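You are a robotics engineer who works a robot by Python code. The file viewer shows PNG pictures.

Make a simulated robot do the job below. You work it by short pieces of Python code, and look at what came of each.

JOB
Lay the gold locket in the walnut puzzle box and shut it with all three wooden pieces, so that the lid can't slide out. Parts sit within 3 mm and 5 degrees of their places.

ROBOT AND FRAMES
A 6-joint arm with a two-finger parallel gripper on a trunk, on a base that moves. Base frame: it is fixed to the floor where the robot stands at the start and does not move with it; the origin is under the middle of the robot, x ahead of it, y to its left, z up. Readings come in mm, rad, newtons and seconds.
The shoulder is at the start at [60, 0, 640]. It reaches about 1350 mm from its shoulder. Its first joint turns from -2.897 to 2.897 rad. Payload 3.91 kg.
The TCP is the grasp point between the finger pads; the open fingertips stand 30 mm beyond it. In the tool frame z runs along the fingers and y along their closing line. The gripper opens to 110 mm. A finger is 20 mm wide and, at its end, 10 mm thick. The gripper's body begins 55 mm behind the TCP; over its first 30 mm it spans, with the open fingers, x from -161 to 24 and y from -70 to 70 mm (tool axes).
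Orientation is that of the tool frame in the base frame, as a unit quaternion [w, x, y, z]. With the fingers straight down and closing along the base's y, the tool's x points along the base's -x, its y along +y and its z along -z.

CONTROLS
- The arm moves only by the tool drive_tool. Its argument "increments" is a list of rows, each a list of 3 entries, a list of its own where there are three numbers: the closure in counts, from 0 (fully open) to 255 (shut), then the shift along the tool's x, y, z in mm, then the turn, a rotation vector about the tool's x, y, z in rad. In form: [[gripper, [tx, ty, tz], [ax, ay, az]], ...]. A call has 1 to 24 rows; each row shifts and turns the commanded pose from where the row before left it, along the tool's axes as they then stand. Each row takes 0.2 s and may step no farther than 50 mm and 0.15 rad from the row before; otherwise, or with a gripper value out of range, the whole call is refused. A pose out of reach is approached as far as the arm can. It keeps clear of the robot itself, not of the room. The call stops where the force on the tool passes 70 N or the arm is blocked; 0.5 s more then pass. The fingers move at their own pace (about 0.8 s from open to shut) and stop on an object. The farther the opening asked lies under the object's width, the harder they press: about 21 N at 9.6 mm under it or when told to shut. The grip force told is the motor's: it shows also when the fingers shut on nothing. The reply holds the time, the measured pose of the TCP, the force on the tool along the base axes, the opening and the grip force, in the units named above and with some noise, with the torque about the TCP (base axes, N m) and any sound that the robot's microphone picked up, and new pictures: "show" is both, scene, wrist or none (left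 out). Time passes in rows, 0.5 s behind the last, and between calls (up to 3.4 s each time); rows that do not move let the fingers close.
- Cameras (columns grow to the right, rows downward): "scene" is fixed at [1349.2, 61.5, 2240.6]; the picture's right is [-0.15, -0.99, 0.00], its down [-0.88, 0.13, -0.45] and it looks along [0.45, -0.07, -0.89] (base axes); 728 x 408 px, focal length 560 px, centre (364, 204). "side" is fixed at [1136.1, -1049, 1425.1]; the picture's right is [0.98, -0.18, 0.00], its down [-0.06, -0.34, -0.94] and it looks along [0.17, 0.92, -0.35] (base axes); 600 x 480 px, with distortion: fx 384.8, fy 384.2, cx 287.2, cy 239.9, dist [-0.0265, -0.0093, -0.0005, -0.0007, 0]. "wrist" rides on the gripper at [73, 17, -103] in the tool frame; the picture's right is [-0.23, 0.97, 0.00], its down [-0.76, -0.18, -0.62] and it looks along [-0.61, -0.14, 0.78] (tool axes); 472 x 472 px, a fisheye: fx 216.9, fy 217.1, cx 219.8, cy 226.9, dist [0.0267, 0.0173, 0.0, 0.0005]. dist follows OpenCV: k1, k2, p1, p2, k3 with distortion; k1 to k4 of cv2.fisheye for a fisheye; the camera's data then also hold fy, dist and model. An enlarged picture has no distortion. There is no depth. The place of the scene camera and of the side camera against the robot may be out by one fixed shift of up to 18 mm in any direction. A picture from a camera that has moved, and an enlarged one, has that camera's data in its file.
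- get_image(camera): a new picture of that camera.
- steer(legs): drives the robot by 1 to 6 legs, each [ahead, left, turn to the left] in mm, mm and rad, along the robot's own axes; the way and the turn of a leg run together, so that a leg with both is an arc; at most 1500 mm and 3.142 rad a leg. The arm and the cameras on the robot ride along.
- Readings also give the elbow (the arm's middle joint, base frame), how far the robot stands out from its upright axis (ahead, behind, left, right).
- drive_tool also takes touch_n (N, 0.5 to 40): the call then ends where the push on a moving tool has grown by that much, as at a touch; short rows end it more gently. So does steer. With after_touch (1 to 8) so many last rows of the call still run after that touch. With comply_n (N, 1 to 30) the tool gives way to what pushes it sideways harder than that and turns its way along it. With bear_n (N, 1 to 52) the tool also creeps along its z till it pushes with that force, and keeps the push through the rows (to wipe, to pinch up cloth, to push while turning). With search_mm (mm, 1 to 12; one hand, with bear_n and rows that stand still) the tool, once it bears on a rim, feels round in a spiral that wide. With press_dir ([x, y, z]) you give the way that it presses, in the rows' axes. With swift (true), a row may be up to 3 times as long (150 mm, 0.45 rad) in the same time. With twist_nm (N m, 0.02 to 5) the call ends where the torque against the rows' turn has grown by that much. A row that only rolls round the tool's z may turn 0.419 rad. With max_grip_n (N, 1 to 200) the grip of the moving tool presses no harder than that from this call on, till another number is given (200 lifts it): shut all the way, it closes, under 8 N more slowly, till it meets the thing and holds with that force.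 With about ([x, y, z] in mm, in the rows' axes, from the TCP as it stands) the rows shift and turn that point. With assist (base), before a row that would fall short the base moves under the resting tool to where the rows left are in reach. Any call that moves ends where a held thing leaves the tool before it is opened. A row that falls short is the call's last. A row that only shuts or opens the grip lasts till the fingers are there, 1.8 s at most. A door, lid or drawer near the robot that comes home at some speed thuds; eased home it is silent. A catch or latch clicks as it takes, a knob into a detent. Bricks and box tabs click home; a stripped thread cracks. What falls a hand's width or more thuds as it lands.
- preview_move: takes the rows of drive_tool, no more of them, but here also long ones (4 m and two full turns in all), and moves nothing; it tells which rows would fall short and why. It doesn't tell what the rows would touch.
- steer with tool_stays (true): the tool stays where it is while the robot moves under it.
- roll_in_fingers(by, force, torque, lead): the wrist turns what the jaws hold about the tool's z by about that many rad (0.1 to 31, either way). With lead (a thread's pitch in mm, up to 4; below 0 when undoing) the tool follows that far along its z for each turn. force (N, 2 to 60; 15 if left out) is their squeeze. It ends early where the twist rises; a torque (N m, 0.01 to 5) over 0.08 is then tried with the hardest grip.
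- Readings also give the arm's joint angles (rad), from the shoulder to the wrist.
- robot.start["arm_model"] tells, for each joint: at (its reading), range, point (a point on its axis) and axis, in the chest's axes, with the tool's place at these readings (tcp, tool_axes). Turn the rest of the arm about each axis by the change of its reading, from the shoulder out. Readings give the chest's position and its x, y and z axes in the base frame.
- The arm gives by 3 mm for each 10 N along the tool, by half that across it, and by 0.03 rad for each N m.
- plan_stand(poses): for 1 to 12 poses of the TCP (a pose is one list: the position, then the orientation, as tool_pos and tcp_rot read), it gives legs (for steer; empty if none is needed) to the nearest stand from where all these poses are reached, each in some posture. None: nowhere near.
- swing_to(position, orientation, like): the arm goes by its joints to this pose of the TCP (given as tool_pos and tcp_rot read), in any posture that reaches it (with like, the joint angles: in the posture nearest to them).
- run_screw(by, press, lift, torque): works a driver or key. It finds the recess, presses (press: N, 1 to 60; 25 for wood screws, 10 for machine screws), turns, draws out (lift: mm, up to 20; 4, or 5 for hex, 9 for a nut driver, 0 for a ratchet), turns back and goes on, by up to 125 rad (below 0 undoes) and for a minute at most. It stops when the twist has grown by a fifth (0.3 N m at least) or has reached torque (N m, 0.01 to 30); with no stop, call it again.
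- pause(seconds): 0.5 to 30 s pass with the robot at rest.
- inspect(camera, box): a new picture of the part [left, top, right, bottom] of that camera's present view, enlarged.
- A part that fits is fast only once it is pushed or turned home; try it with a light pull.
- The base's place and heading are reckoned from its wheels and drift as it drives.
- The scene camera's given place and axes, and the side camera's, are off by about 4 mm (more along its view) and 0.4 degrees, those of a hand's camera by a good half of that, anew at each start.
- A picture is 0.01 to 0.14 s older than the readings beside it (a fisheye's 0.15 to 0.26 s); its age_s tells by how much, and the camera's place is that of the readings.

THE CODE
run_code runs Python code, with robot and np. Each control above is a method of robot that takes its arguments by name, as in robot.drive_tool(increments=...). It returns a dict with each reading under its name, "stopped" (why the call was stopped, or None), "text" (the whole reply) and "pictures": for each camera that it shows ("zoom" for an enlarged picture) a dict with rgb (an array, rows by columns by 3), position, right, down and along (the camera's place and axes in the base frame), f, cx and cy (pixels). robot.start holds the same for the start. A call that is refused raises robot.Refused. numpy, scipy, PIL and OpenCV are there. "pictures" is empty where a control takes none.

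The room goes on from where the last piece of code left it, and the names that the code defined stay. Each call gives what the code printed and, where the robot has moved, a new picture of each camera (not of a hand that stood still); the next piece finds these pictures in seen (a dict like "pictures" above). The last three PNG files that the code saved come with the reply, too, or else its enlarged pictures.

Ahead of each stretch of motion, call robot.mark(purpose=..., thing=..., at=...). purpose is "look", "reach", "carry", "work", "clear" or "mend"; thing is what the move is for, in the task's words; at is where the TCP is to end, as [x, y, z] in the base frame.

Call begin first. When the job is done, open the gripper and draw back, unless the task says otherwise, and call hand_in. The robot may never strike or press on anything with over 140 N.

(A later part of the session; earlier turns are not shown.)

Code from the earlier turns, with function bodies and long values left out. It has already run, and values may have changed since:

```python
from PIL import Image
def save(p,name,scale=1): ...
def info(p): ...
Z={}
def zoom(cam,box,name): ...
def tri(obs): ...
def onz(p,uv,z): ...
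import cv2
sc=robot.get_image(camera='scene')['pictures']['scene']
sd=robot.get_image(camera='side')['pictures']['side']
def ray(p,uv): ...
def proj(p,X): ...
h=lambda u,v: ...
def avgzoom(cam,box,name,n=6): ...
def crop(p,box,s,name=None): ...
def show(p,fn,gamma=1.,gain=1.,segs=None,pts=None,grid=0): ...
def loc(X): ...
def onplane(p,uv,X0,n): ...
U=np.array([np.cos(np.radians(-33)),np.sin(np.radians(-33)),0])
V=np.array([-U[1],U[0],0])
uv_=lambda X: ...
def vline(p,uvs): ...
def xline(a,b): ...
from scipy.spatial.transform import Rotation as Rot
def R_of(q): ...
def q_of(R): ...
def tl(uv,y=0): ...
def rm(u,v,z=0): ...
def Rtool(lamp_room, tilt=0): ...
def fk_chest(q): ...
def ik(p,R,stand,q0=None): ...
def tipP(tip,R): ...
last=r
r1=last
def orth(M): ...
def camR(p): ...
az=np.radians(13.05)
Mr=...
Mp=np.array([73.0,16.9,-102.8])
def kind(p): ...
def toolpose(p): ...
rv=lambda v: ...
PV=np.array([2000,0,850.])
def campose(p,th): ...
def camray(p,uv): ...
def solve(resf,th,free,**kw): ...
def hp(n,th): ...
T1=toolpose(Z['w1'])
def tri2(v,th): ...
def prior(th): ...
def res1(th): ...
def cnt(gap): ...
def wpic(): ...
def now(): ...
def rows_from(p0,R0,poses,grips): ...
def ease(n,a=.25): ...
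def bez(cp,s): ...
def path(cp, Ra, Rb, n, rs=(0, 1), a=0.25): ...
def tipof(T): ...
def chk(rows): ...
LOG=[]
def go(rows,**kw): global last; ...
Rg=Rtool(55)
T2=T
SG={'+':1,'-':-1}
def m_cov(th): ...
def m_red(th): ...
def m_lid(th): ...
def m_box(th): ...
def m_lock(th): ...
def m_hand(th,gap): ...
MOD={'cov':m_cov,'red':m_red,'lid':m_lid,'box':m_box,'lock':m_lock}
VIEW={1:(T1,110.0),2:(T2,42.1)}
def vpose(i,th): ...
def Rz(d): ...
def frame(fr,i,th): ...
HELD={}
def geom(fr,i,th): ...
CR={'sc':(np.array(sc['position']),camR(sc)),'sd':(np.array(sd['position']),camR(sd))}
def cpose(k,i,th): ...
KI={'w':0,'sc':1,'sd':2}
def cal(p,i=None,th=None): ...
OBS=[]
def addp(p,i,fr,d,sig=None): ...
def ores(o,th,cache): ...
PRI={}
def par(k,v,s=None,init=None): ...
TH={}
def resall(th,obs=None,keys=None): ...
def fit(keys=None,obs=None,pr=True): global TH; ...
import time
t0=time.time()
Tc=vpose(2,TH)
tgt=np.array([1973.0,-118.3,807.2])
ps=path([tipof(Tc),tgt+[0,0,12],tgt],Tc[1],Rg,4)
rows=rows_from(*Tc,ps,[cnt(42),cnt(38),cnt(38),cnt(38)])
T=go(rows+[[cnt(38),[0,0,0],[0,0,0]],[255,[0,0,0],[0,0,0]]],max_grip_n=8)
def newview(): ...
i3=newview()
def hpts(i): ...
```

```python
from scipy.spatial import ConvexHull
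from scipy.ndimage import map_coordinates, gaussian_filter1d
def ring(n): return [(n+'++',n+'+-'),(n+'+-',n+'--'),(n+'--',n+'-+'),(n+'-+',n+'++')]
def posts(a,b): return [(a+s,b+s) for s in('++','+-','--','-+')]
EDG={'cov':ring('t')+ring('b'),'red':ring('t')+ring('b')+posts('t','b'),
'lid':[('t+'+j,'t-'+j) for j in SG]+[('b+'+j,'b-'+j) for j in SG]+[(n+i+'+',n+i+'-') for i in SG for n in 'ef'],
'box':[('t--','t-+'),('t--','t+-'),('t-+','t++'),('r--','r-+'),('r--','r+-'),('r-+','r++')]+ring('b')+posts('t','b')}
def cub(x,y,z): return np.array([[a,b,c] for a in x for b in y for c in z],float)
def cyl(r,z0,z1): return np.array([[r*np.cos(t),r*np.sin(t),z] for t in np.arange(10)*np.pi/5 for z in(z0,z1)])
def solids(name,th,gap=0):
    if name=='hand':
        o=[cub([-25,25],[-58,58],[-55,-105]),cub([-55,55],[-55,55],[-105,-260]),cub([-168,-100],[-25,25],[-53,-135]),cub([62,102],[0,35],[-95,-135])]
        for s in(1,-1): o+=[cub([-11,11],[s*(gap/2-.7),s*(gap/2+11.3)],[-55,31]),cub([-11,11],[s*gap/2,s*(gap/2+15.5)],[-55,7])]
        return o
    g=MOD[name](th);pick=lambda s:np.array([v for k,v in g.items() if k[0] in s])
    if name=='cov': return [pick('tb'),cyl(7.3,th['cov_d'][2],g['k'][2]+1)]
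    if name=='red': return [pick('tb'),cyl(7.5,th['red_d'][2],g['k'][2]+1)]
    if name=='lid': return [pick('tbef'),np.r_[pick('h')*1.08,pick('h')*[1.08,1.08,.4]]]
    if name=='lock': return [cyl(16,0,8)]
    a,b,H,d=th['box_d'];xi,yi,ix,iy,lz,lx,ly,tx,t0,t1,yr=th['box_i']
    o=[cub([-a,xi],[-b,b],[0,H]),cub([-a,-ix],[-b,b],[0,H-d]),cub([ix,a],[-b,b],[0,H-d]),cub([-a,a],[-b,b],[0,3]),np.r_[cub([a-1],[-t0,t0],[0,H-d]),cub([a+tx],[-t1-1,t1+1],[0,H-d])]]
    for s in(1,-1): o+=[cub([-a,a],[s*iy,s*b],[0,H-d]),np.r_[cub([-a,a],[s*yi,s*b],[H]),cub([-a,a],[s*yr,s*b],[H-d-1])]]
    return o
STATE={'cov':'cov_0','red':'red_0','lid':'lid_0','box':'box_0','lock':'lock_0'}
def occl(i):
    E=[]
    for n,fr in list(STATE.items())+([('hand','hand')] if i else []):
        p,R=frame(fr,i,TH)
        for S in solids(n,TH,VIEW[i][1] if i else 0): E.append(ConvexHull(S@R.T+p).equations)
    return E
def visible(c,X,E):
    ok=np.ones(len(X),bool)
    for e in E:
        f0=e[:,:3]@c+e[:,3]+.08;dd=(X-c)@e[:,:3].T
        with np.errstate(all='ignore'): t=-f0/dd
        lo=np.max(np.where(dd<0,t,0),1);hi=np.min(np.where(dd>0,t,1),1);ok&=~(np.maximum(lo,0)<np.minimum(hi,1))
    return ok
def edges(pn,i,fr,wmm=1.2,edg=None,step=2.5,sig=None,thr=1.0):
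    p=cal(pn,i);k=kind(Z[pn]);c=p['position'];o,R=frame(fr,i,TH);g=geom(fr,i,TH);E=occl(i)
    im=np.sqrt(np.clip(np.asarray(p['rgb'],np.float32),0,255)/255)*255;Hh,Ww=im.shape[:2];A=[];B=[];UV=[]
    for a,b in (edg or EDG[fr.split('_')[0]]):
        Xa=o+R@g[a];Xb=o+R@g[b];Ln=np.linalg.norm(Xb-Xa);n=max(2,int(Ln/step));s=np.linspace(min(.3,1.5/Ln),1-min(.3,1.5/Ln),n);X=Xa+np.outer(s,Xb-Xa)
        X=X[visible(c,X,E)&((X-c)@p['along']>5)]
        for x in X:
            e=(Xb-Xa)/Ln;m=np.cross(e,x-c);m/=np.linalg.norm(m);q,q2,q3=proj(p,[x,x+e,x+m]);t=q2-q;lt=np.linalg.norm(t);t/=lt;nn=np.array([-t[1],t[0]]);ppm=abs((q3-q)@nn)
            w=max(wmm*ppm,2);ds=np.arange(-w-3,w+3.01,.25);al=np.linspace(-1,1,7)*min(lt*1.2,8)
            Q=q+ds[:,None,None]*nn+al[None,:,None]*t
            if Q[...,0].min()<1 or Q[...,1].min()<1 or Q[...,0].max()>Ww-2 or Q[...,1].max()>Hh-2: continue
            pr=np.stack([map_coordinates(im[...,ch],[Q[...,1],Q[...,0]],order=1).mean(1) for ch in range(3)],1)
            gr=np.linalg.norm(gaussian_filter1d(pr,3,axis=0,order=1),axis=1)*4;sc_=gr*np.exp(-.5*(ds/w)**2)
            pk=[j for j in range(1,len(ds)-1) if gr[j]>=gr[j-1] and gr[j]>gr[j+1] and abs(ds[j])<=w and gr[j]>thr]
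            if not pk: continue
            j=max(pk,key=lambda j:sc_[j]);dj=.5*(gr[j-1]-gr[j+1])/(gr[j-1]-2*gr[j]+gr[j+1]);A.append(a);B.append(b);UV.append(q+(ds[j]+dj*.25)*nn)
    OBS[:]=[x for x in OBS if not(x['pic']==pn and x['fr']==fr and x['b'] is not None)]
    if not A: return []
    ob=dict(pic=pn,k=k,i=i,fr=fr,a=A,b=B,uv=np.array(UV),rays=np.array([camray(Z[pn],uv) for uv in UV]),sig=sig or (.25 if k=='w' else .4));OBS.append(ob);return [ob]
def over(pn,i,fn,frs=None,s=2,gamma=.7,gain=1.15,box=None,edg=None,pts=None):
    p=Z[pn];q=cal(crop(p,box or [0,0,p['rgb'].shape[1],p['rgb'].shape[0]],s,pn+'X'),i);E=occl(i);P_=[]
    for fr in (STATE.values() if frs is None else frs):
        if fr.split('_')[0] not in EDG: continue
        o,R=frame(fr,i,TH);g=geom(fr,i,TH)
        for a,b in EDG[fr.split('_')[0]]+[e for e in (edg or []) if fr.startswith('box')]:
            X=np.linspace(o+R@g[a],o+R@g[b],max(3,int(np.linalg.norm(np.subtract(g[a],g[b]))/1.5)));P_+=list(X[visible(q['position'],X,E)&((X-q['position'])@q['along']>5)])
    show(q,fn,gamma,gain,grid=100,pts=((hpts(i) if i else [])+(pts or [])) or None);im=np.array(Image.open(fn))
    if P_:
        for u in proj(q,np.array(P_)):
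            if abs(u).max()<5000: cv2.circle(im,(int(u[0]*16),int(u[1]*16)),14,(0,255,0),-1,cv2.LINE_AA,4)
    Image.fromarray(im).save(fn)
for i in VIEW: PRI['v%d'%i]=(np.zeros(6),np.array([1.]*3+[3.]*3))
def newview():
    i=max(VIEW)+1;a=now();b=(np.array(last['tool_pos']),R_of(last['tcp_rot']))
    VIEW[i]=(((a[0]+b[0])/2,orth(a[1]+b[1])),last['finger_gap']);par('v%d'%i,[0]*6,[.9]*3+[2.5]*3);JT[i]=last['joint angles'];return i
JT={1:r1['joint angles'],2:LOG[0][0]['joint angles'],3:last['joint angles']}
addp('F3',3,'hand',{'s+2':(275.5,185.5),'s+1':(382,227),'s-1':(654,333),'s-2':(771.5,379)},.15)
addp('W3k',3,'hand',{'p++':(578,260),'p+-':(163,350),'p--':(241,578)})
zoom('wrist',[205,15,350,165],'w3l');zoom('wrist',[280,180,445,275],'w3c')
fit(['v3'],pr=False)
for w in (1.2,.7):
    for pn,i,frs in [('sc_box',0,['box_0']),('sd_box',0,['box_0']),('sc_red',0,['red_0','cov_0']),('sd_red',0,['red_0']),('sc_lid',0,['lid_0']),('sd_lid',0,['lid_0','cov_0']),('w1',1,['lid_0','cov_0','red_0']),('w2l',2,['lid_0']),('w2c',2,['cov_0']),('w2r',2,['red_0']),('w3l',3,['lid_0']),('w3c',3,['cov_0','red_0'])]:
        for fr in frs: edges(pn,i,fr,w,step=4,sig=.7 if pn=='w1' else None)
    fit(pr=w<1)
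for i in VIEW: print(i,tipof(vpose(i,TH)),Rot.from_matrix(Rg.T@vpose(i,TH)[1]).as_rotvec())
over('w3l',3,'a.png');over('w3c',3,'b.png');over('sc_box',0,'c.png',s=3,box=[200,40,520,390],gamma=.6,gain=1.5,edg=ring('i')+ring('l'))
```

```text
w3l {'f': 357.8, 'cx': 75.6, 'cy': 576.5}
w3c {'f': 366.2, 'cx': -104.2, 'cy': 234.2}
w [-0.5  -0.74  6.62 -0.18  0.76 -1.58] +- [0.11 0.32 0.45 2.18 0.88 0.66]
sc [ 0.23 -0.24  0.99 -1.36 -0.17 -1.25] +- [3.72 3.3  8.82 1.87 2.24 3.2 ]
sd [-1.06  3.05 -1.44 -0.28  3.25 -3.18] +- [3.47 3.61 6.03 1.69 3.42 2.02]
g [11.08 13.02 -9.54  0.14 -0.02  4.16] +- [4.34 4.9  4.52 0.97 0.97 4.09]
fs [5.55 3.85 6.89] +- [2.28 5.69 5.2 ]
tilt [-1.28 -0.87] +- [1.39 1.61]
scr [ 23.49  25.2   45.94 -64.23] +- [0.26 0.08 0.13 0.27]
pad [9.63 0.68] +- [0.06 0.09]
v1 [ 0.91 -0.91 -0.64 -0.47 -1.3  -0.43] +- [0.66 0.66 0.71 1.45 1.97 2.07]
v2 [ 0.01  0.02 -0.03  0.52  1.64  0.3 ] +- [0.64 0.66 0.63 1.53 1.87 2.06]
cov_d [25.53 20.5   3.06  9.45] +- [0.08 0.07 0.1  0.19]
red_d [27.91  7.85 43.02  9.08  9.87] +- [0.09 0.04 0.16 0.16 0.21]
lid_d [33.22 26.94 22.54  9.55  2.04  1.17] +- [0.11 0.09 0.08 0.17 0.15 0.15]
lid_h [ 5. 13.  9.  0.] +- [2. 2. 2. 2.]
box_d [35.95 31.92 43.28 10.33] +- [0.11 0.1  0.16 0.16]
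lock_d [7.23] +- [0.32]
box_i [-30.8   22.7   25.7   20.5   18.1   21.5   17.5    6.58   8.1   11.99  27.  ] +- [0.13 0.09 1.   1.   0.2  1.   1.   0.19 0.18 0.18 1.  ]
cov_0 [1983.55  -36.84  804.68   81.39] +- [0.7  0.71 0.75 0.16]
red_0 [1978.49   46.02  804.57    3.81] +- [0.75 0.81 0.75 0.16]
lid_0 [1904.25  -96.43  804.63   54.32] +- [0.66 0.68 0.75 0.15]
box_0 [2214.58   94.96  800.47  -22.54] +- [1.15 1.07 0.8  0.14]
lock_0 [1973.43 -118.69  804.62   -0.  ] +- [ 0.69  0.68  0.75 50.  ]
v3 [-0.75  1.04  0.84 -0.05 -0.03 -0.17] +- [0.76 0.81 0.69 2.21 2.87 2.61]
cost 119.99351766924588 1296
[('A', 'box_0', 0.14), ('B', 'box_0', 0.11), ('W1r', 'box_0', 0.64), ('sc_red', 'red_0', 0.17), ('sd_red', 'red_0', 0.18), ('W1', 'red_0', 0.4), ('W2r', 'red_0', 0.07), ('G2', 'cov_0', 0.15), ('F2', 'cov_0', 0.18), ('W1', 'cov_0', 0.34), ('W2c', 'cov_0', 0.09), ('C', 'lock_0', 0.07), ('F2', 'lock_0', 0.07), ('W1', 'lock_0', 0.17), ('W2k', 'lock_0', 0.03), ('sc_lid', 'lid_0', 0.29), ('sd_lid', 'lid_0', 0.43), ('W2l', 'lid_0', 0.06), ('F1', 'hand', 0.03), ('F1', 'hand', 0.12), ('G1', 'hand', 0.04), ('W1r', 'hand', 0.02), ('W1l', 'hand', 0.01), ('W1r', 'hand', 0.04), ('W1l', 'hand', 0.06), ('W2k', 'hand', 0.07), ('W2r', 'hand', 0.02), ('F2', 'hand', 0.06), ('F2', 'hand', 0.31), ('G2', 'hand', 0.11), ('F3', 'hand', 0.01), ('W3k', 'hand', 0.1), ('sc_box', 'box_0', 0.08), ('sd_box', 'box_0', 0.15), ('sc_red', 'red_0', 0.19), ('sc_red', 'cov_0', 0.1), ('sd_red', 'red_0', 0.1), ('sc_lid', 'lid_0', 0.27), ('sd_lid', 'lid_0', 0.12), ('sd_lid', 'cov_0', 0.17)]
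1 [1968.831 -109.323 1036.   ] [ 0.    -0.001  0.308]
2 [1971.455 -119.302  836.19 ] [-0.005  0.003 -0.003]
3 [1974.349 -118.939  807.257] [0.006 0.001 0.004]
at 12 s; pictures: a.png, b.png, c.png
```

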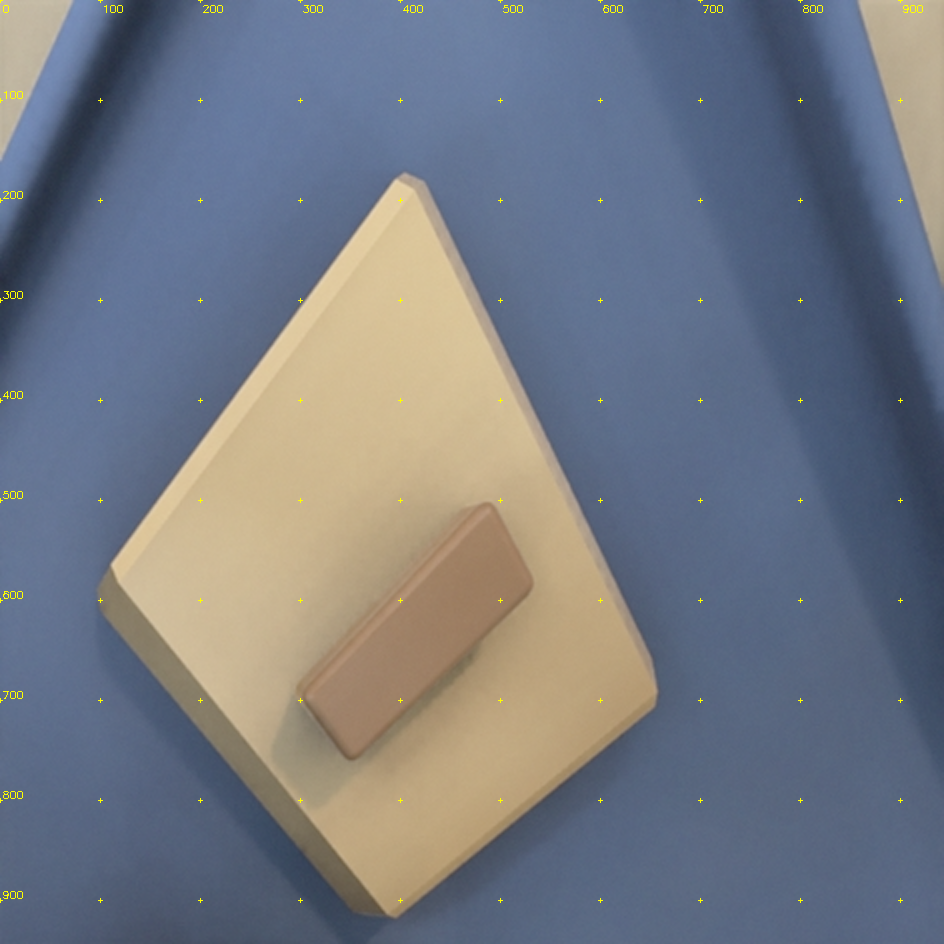

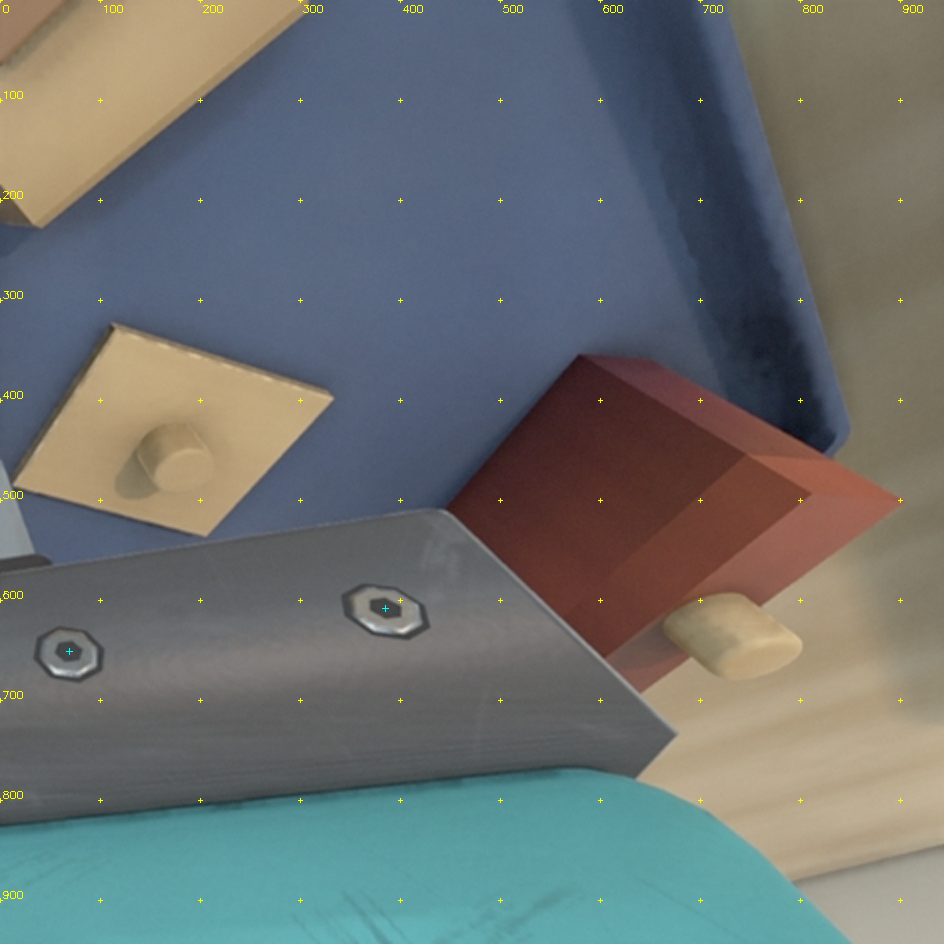

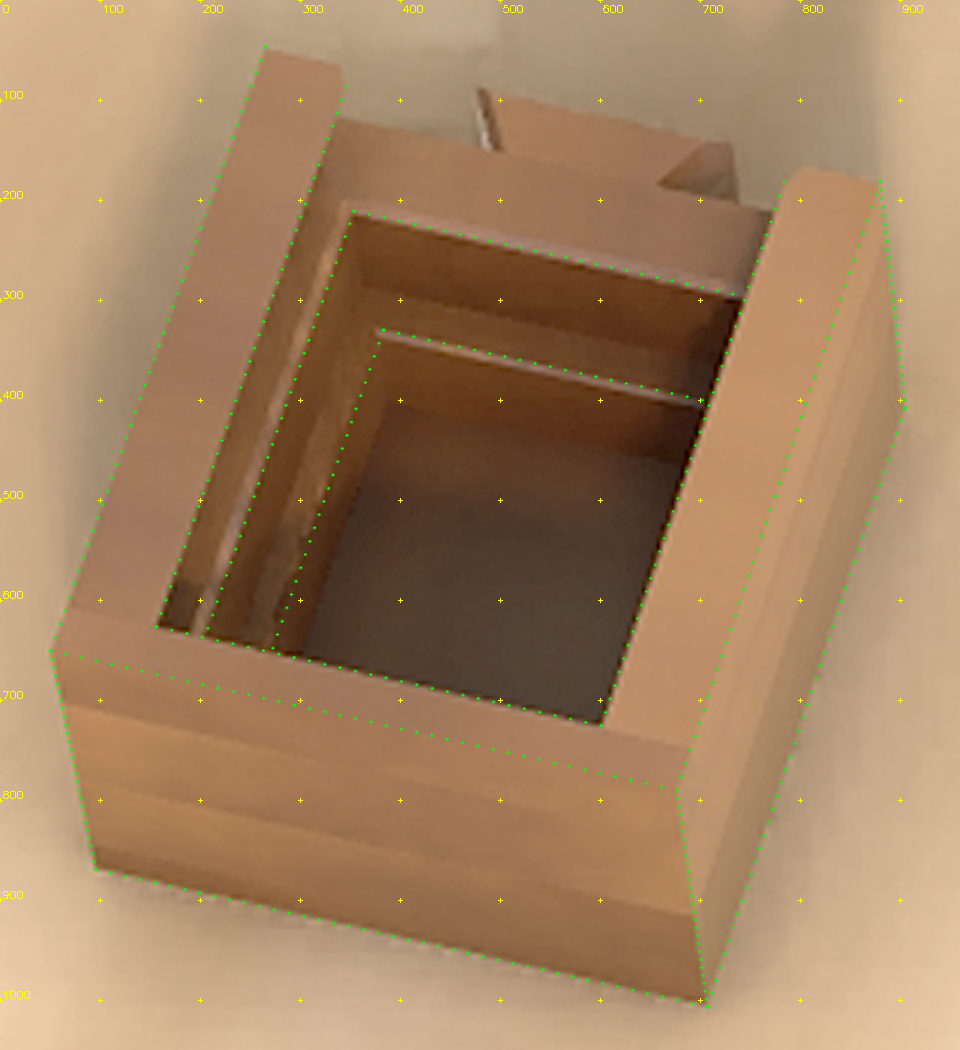

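```python
def visible(c,X,E):
    ok=np.ones(len(X),bool)
    for e in E:
        f0=e[:,:3]@c+e[:,3]+.08;dd=(X-c)@e[:,:3].T
        if f0.max()<3: continue
        with np.errstate(all='ignore'): t=-f0/dd
        lo=np.max(np.where(dd<0,t,0),1);hi=np.min(np.where(dd>0,t,1),1);ok&=~(np.maximum(lo,0)<np.minimum(hi,1))
    return ok
addp('w3lX',3,'lid_0',{'h-+':(490,501),'h++':(535,584),'h+-':(351,762),'h--':(298,693)},.3)
addp('sd_lid',0,'lid_0',{'h++':(131,219),'h+-':(244,238)},.5)
for w in (1.2,.7):
    for pn,i,frs in [('w1',1,['lid_0','cov_0','red_0']),('w2l',2,['lid_0']),('w2c',2,['cov_0']),('w2r',2,['red_0']),('w3l',3,['lid_0']),('w3c',3,['cov_0','red_0'])]:
        for fr in frs: edges(pn,i,fr,w,step=4,sig=.7 if pn=='w1' else None)
    fit(pr=w<1)
for i in VIEW: print(i,tipof(vpose(i,TH)),Rot.from_matrix(Rg.T@vpose(i,TH)[1]).as_rotvec())
over('w3l',3,'a.png');over('w3c',3,'b.png')
def cl(p): return cal(p,0)
print('wall corner',uv_(xline((cl('sc_corner'),(283,120)),(cl('sd_corner'),(260,150)))))
print('reveal',uv_(xline((cl(sc),h(845,90)),(cl('sd_corner'),(480,180)))))
print('sill tip',uv_(tri([(cl(sc),h(785,314)),(cl('sd_corner'),(288,347))])[0]))
print('counter corner',uv_(tri([(cl('sc_corner'),(318,259)),(cl('sd_corner'),(194,314))])[0]),uv_(onz(cl(sc),h(203,814),800.5)),uv_(onz(cl(sc),h(917,377),800.5)))
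for k in STATE.values(): print(k,uv_(frame(k,0,TH)[0]),TH[k][3]+33)
```

```text
w [-0.48 -0.73  6.92 -0.11  0.73 -1.54] +- [0.11 0.3  0.41 2.02 0.83 0.64]
sc [ 0.91 -0.25  1.81 -0.91  0.38 -0.64] +- [3.71 3.3  8.76 1.82 2.19 3.17]
sd [-1.02  3.21 -0.37 -0.27  4.18 -3.  ] +- [3.47 3.61 5.87 1.64 3.37 1.99]
g [11.08 14.56 -9.96  0.17 -0.03  4.22] +- [4.29 4.87 4.48 0.97 0.97 3.94]
fs [3.64 3.64 6.23] +- [1.86 5.64 4.73]
tilt [-1.92 -1.32] +- [1.34 1.57]
scr [ 23.43  25.16  45.87 -64.12] +- [0.24 0.07 0.12 0.26]
pad [9.63 0.67] +- [0.06 0.09]
v1 [ 1.13 -0.81 -0.85 -0.83 -1.62 -2.02] +- [0.63 0.61 0.69 1.35 1.7  1.79]
v2 [ 0.17  0.05  0.02  0.3   1.66 -1.57] +- [0.59 0.58 0.6  1.39 1.6  1.75]
cov_d [25.54 20.52  2.92  9.47] +- [0.07 0.06 0.08 0.18]
red_d [27.86  7.88 43.07  9.05  9.84] +- [0.09 0.04 0.14 0.15 0.19]
lid_d [33.24 26.89 22.55  9.82  2.11  1.32] +- [0.1  0.08 0.07 0.15 0.12 0.14]
lid_h [ 5.58 13.61  8.1  -0.22] +- [0.18 0.16 0.46 0.22]
box_d [35.92 31.91 43.25 10.33] +- [0.1  0.1  0.15 0.16]
lock_d [7.2] +- [0.32]
box_i [-30.77  22.7   25.7   20.5   18.08  21.5   17.5    6.59   8.1   11.99  27.  ] +- [0.13 0.09 1.   1.   0.2  1.   1.   0.19 0.18 0.18 1.  ]
cov_0 [1983.91  -36.77  804.74   81.32] +- [0.63 0.63 0.72 0.13]
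red_0 [1978.93   45.98  804.58    3.73] +- [0.68 0.72 0.72 0.14]
lid_0 [1904.54  -96.34  804.64   54.22] +- [0.61 0.6  0.72 0.12]
box_0 [2214.98   94.75  800.44  -22.6 ] +- [1.05 0.95 0.76 0.12]
lock_0 [1973.58 -118.63  804.65    0.  ] +- [ 0.63  0.6   0.72 50.  ]
v3 [-1.    1.02  1.07  1.99  0.98  3.37] +- [0.6  0.59 0.62 1.41 1.67 1.76]
cost 190.27531877810293 1897
[('A', 'box_0', 0.14), ('B', 'box_0', 0.12), ('W1r', 'box_0', 0.66), ('sc_red', 'red_0', 0.18), ('sd_red', 'red_0', 0.19), ('W1', 'red_0', 0.43), ('W2r', 'red_0', 0.05), ('G2', 'cov_0', 0.13), ('F2', 'cov_0', 0.17), ('W1', 'cov_0', 0.32), ('W2c', 'cov_0', 0.08), ('C', 'lock_0', 0.14), ('F2', 'lock_0', 0.08), ('W1', 'lock_0', 0.22), ('W2k', 'lock_0', 0.04), ('sc_lid', 'lid_0', 0.28), ('sd_lid', 'lid_0', 0.52), ('W2l', 'lid_0', 0.08), ('F1', 'hand', 0.03), ('F1', 'hand', 0.13), ('G1', 'hand', 0.04), ('W1r', 'hand', 0.02), ('W1l', 'hand', 0.01), ('W1r', 'hand', 0.04), ('W1l', 'hand', 0.06), ('W2k', 'hand', 0.07), ('W2r', 'hand', 0.02), ('F2', 'hand', 0.06), ('F2', 'hand', 0.31), ('G2', 'hand', 0.13), ('F3', 'hand', 0.04), ('W3k', 'hand', 0.1), ('sc_box', 'box_0', 0.08), ('sd_box', 'box_0', 0.16), ('sc_red', 'red_0', 0.2), ('sc_red', 'cov_0', 0.14), ('sd_red', 'red_0', 0.1), ('sc_lid', 'lid_0', 0.25), ('sd_lid', 'lid_0', 0.15), ('sd_lid', 'cov_0', 0.17), ('w3lX', 'lid_0', 0.21), ('sd_lid', 'lid_0', 0.31), ('w1', 'lid_0', 0.11), ('w1', 'cov_0', 0.25), ('w1', 'red_0', 0.24), ('w2l', 'lid_0', 0.07), ('w2c', 'cov_0', 0.05), ('w2r', 'red_0', 0.06), ('w3l', 'lid_0', 0.28), ('w3c', 'cov_0', 0.14), ('w3c', 'red_0', 0.1)]
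1 [1969.068 -109.23  1035.794] [ 0.001 -0.001  0.309]
2 [1971.613 -119.28   836.234] [-0.005  0.003 -0.001]
3 [1974.073 -118.895  807.483] [0.004 0.001 0.   ]
wall corner [1930.606 1472.26   904.736]
reveal [1934.756 1045.518 1297.464]
sill tip [1870.582 1067.909  924.83 ]
counter corner [1912.077 1455.125  800.79 ] [ 997.843 1449.059  800.5  ] [1919.391  877.541  800.5  ]
cov_0 [1683.966 1049.638  804.787] 114.32257643927882
red_0 [1634.727 1116.321  804.466] 36.729810191704004
lid_0 [1649.847  956.447  804.7  ] 87.21535276158025
box_0 [1806.135 1285.787  800.542] 10.395181720600362
lock_0 [1719.895  975.355  804.846] 33.0
at 12 s; pictures: a.png, b.png
```

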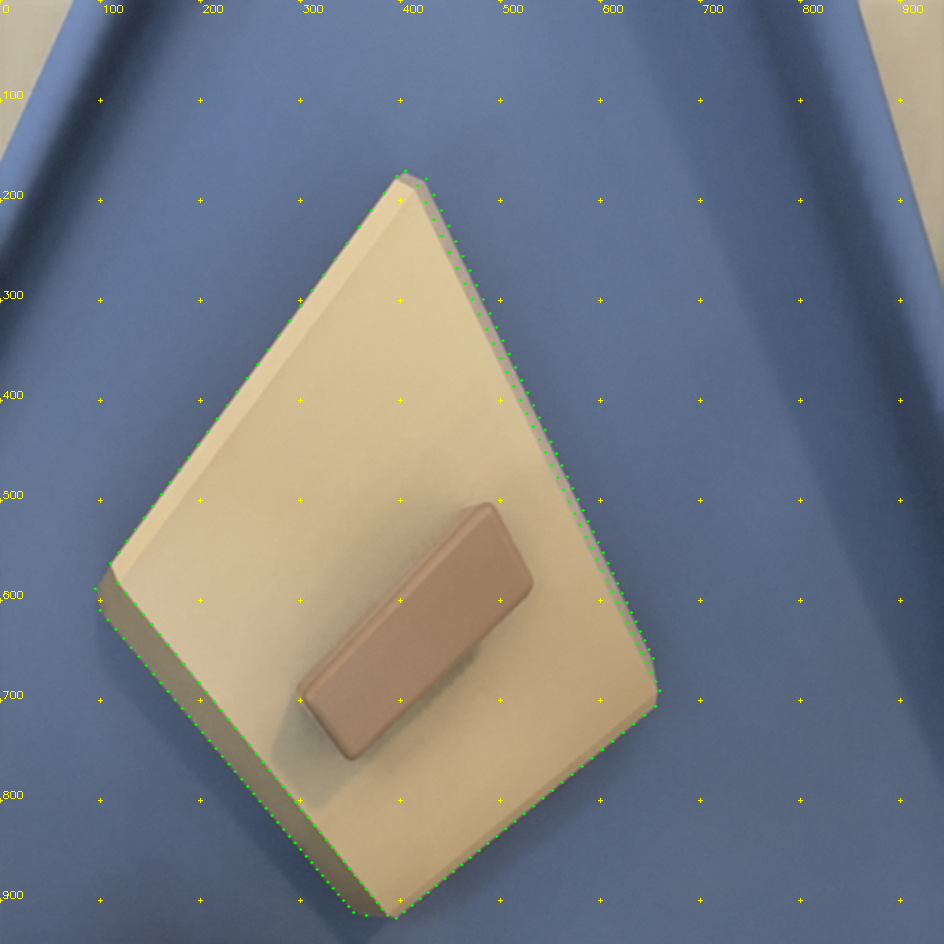

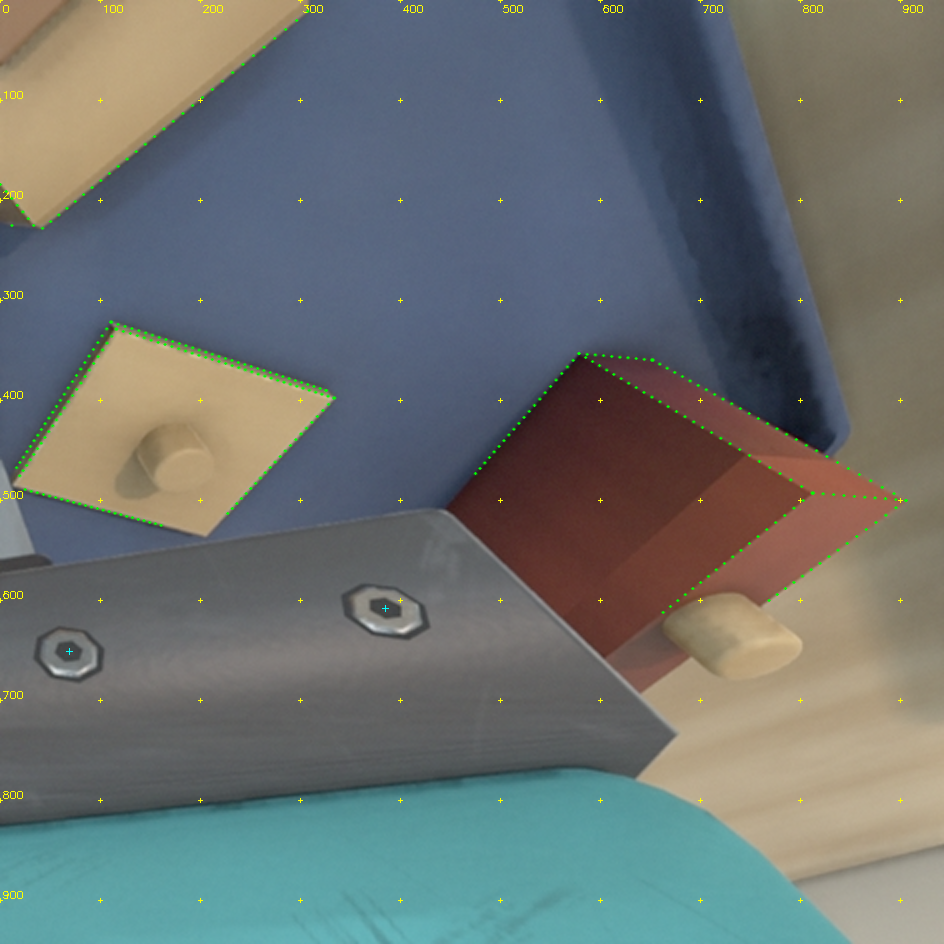

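```python
zoom('scene',[350,150,440,225],'sc_lamp');zoom('side',[475,205,560,290],'sd_lamp')
p,R=vpose(3,TH)
ref=[p+R@x for x in cub([-167,-121],[-25,25],[-53,-78])]
over('sc_lamp',3,'a.png',frs=[],pts=ref);over('sd_lamp',3,'b.png',frs=[],pts=ref)
```

```text
sc_lamp {'f': 3049.0, 'cx': 195.4, 'cy': 293.8}
sd_lamp {'f': 2125.0, 'cx': -990.5, 'cy': 195.9}
at 12 s; pictures: a.png, b.png
```

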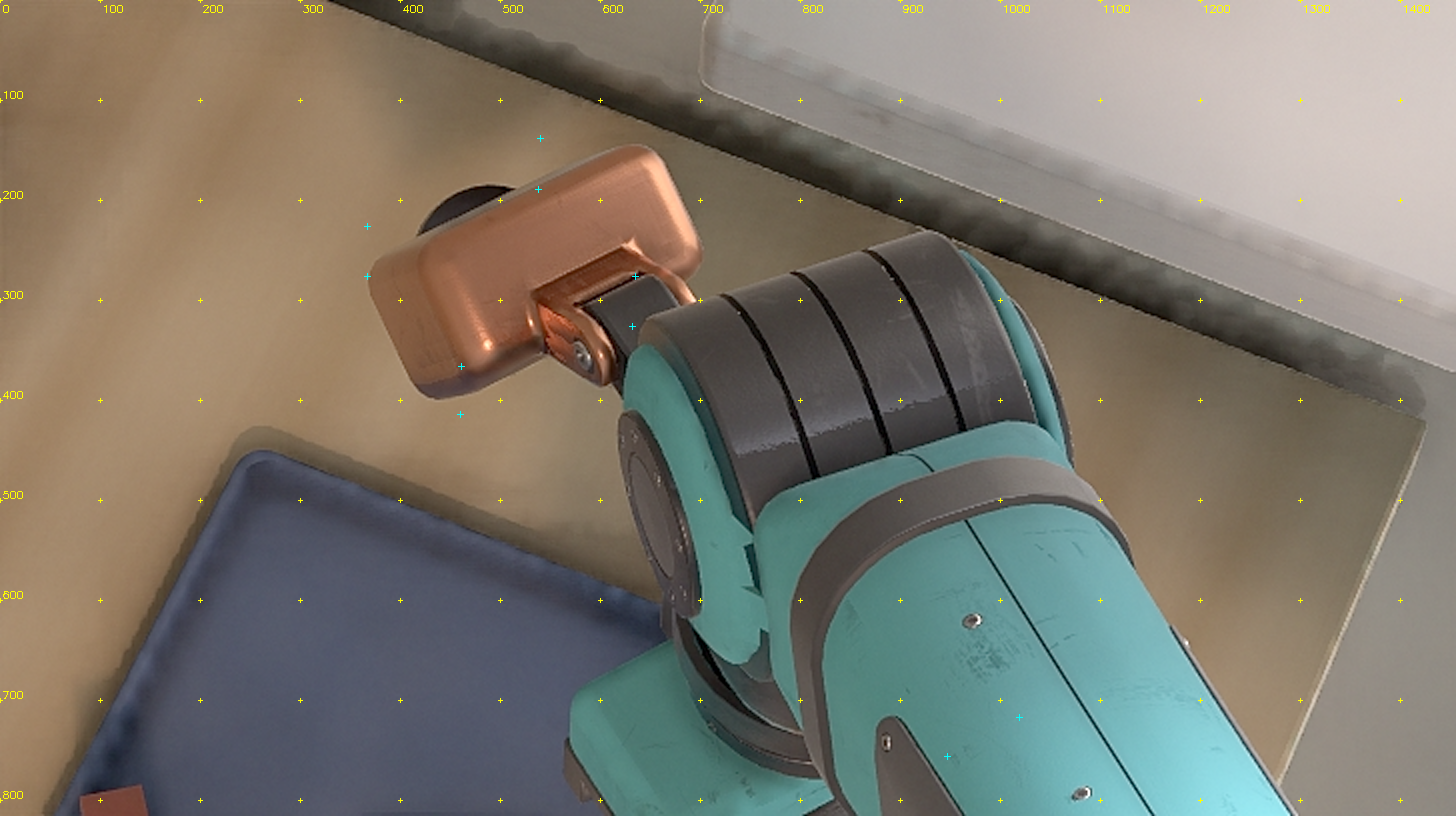

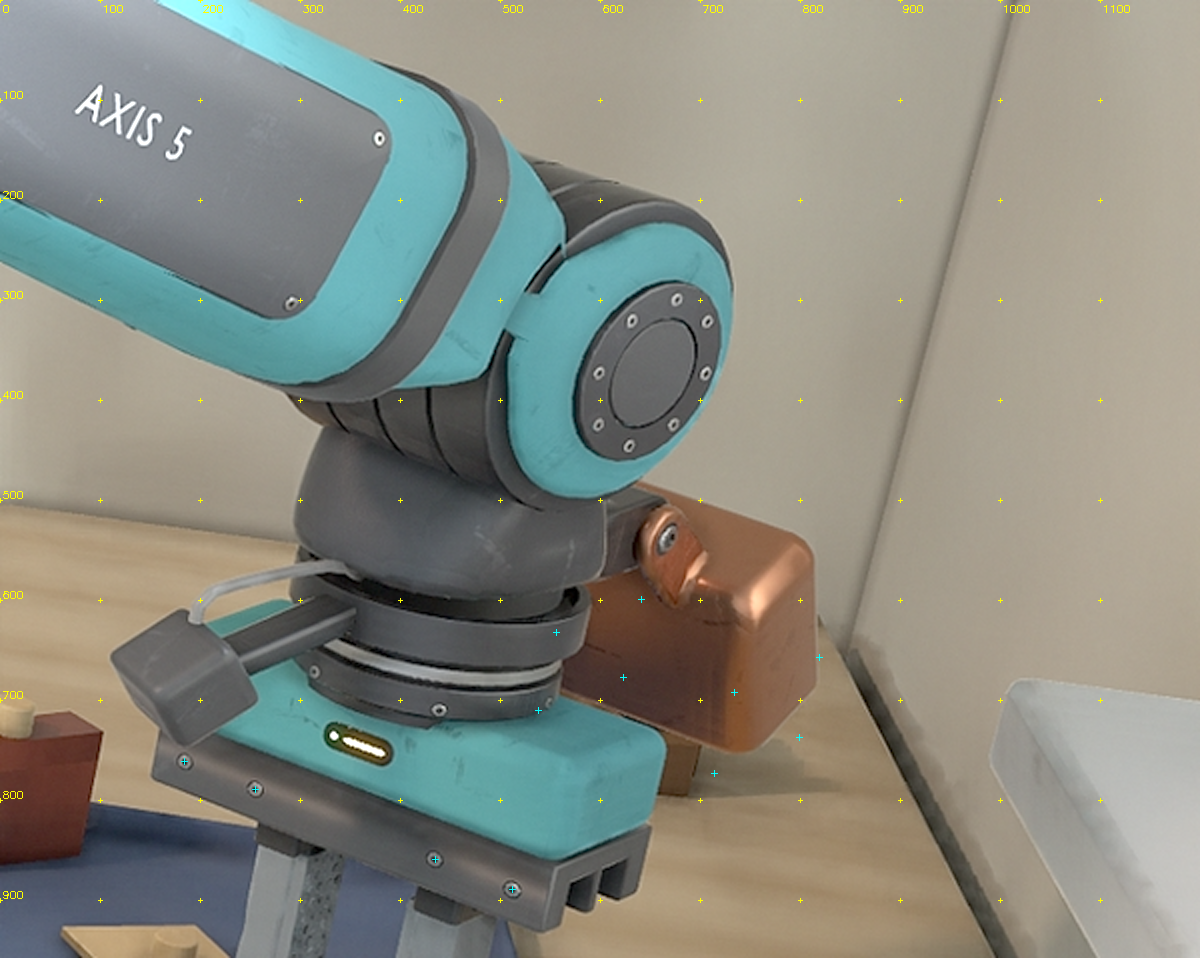

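```python
LAMP=np.array([[x,y,z] for x,z in[(-118,-62),(-156,-86),(-128,-128),(-90,-104)] for y in(-37,37)]+[[-164,y,-82] for y in(-12,12)])
CAMB=np.array([[x*np.cos(az)-y*np.sin(az),x*np.sin(az)+y*np.cos(az),z] for x,z in[(104,-116),(86,-93),(63,-111),(81,-134)] for y in(-15,15)])
BODY=cub([-27,27],[-60,60],[-55,-103])
WR=np.array([[62*np.cos(t),62*np.sin(t),z] for t in np.arange(12)*np.pi/6 for z in(-170,-240)])
def clear(ps,extra=None,gap=30):
    out={}
    F=cub([-10,10],[-gap/2-10,gap/2+10],[30,-50])
    for nm,S in [('lamp',LAMP),('cam',CAMB),('body',BODY),('wrist',WR),('fing',F)]+([('held',extra)] if extra is not None else []):
        X=np.concatenate([S@R.T+p for p,R in ps]);u=X@U;v=X@V;z=X[:,2]
        bd=lambda u0,u1,v0,v1,z0,z1:np.sqrt(np.maximum(0,np.maximum(u0-u,u-u1))**2+np.maximum(0,np.maximum(v0-v,v-v1))**2+np.maximum(0,np.maximum(z0-z,z-z1))**2).min()
        print(nm,'window wall %.0f back wall %.0f sill %.0f counter %.0f red %.0f whitetray %.0f box %.0f'%((1930-u).min(),(1470-v).min(),bd(1868,2000,0,1070,890,927),(z-800.5).min(),bd(1605,1665,1090,1142,800,857),bd(900,1545,950,1320,800,856),bd(1765,1850,1247,1325,800,844)))
Tc=vpose(3,TH); pb,Rb=frame('box_0',0,TH); yawb=TH['box_0'][3]+33
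Rbx=Rtool(yawb+90); tgt=pb+[0,0,43.2+14]
ps=path([tipof(Tc),tipof(Tc)+[0,0,85],tgt+[-30,-25,70],tgt+[0,0,35],tgt],Tc[1],Rbx,17,(.03,.75))
clear(ps); rows=rows_from(*Tc,ps,[255]*17); chk(rows)
robot.mark(purpose='carry',thing='gold locket',at=[float(x) for x in pb+[0,0,49]])
T=go(rows); i=newview(); print(i,tgt)
HELD['lock_h']=np.diag([-1.,1,-1]);par('lock_h',[0,0,32.7,0,0,0],[1,1,1,5,5,5]);STATE['lock']='lock_h'
```

```text
lamp window wall 90 back wall 21 sill 31 counter 102 red 103 whitetray 215 box 128
cam window wall 112 back wall 246 sill 141 counter 133 red 169 whitetray 129 box 144
body window wall 60 back wall 147 sill 69 counter 95 red 72 whitetray 117 box 99
wrist window wall 63 back wall 123 sill 120 counter 210 red 166 whitetray 191 box 214
fing window wall 97 back wall 170 sill 92 counter 10 red 63 whitetray 149 box 14
17 rows, max step 43.1 0.086
t: 16.2
tool_pos: [2214.2, 96.0, 889.3]
tcp_rot: [0.002, -0.555, 0.832, 0.0]
contact_force: [0.2, -0.6, 0.6]
torque: [0.0, 0.0, 0.01]
finger_gap: 26.8
gripper_force: 7.3
joint angles: [-0.3, 0.508, 0.0, 1.213, 0.002, 1.412, -0.798]
elbow: [1697.6, -109.2, 1135.5]
joints allow a turn about the tool's z of: [3.665, -2.094]
robot x, y, heading: [1330.4, -237.0, 0.077]
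stands out: [1008.0, 304.0, 422.0, 305.0]
chest position: [1397.4, -230.5, 639.7]
chest axes: [[0.9968, 0.0792, -0.0052], [-0.0792, 0.9969, -0.0013], [0.0051, 0.0018, 1.0]]
tip [2214.714   96.441  858.589]
4 [2215.042   94.66   857.742]
at 16 s; pictures: scene, wrist, side
```

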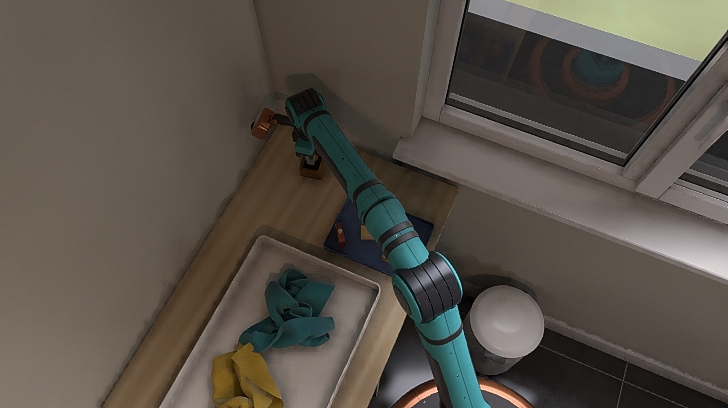

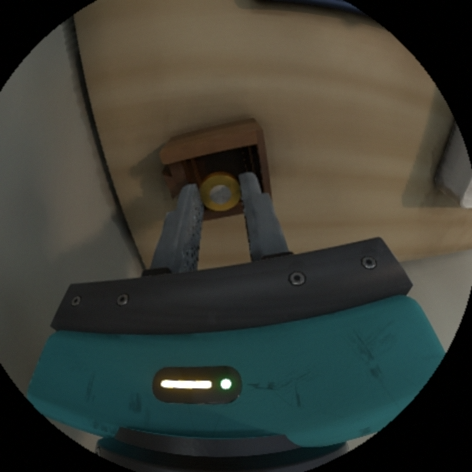

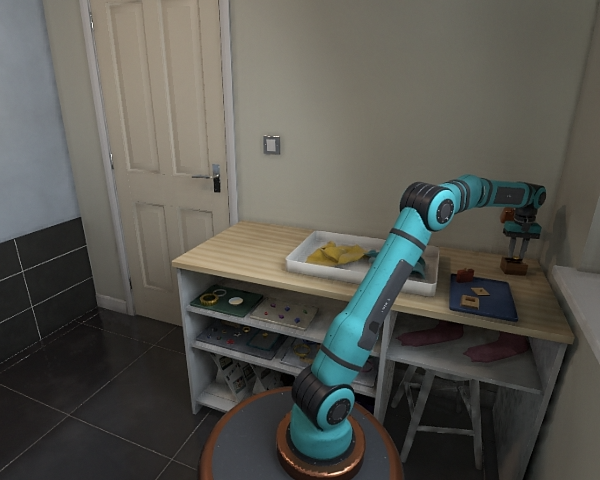

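```python
avgzoom('wrist',[155,112,278,228],'w4',4);avgzoom('side',[490,218,552,280],'sd4',4);avgzoom('scene',[280,120,345,184],'sc4',4)
over('w4',4,'a.png',s=2.5,gamma=.55,gain=1.3,edg=ring('i')+ring('l'));over('sd4',4,'b.png',s=2.5,box=[100,0,520,479]);over('sc4',4,'c.png',s=3,box=[200,0,500,408])
```

```text
at 16 s; pictures: a.png, b.png, c.png
```

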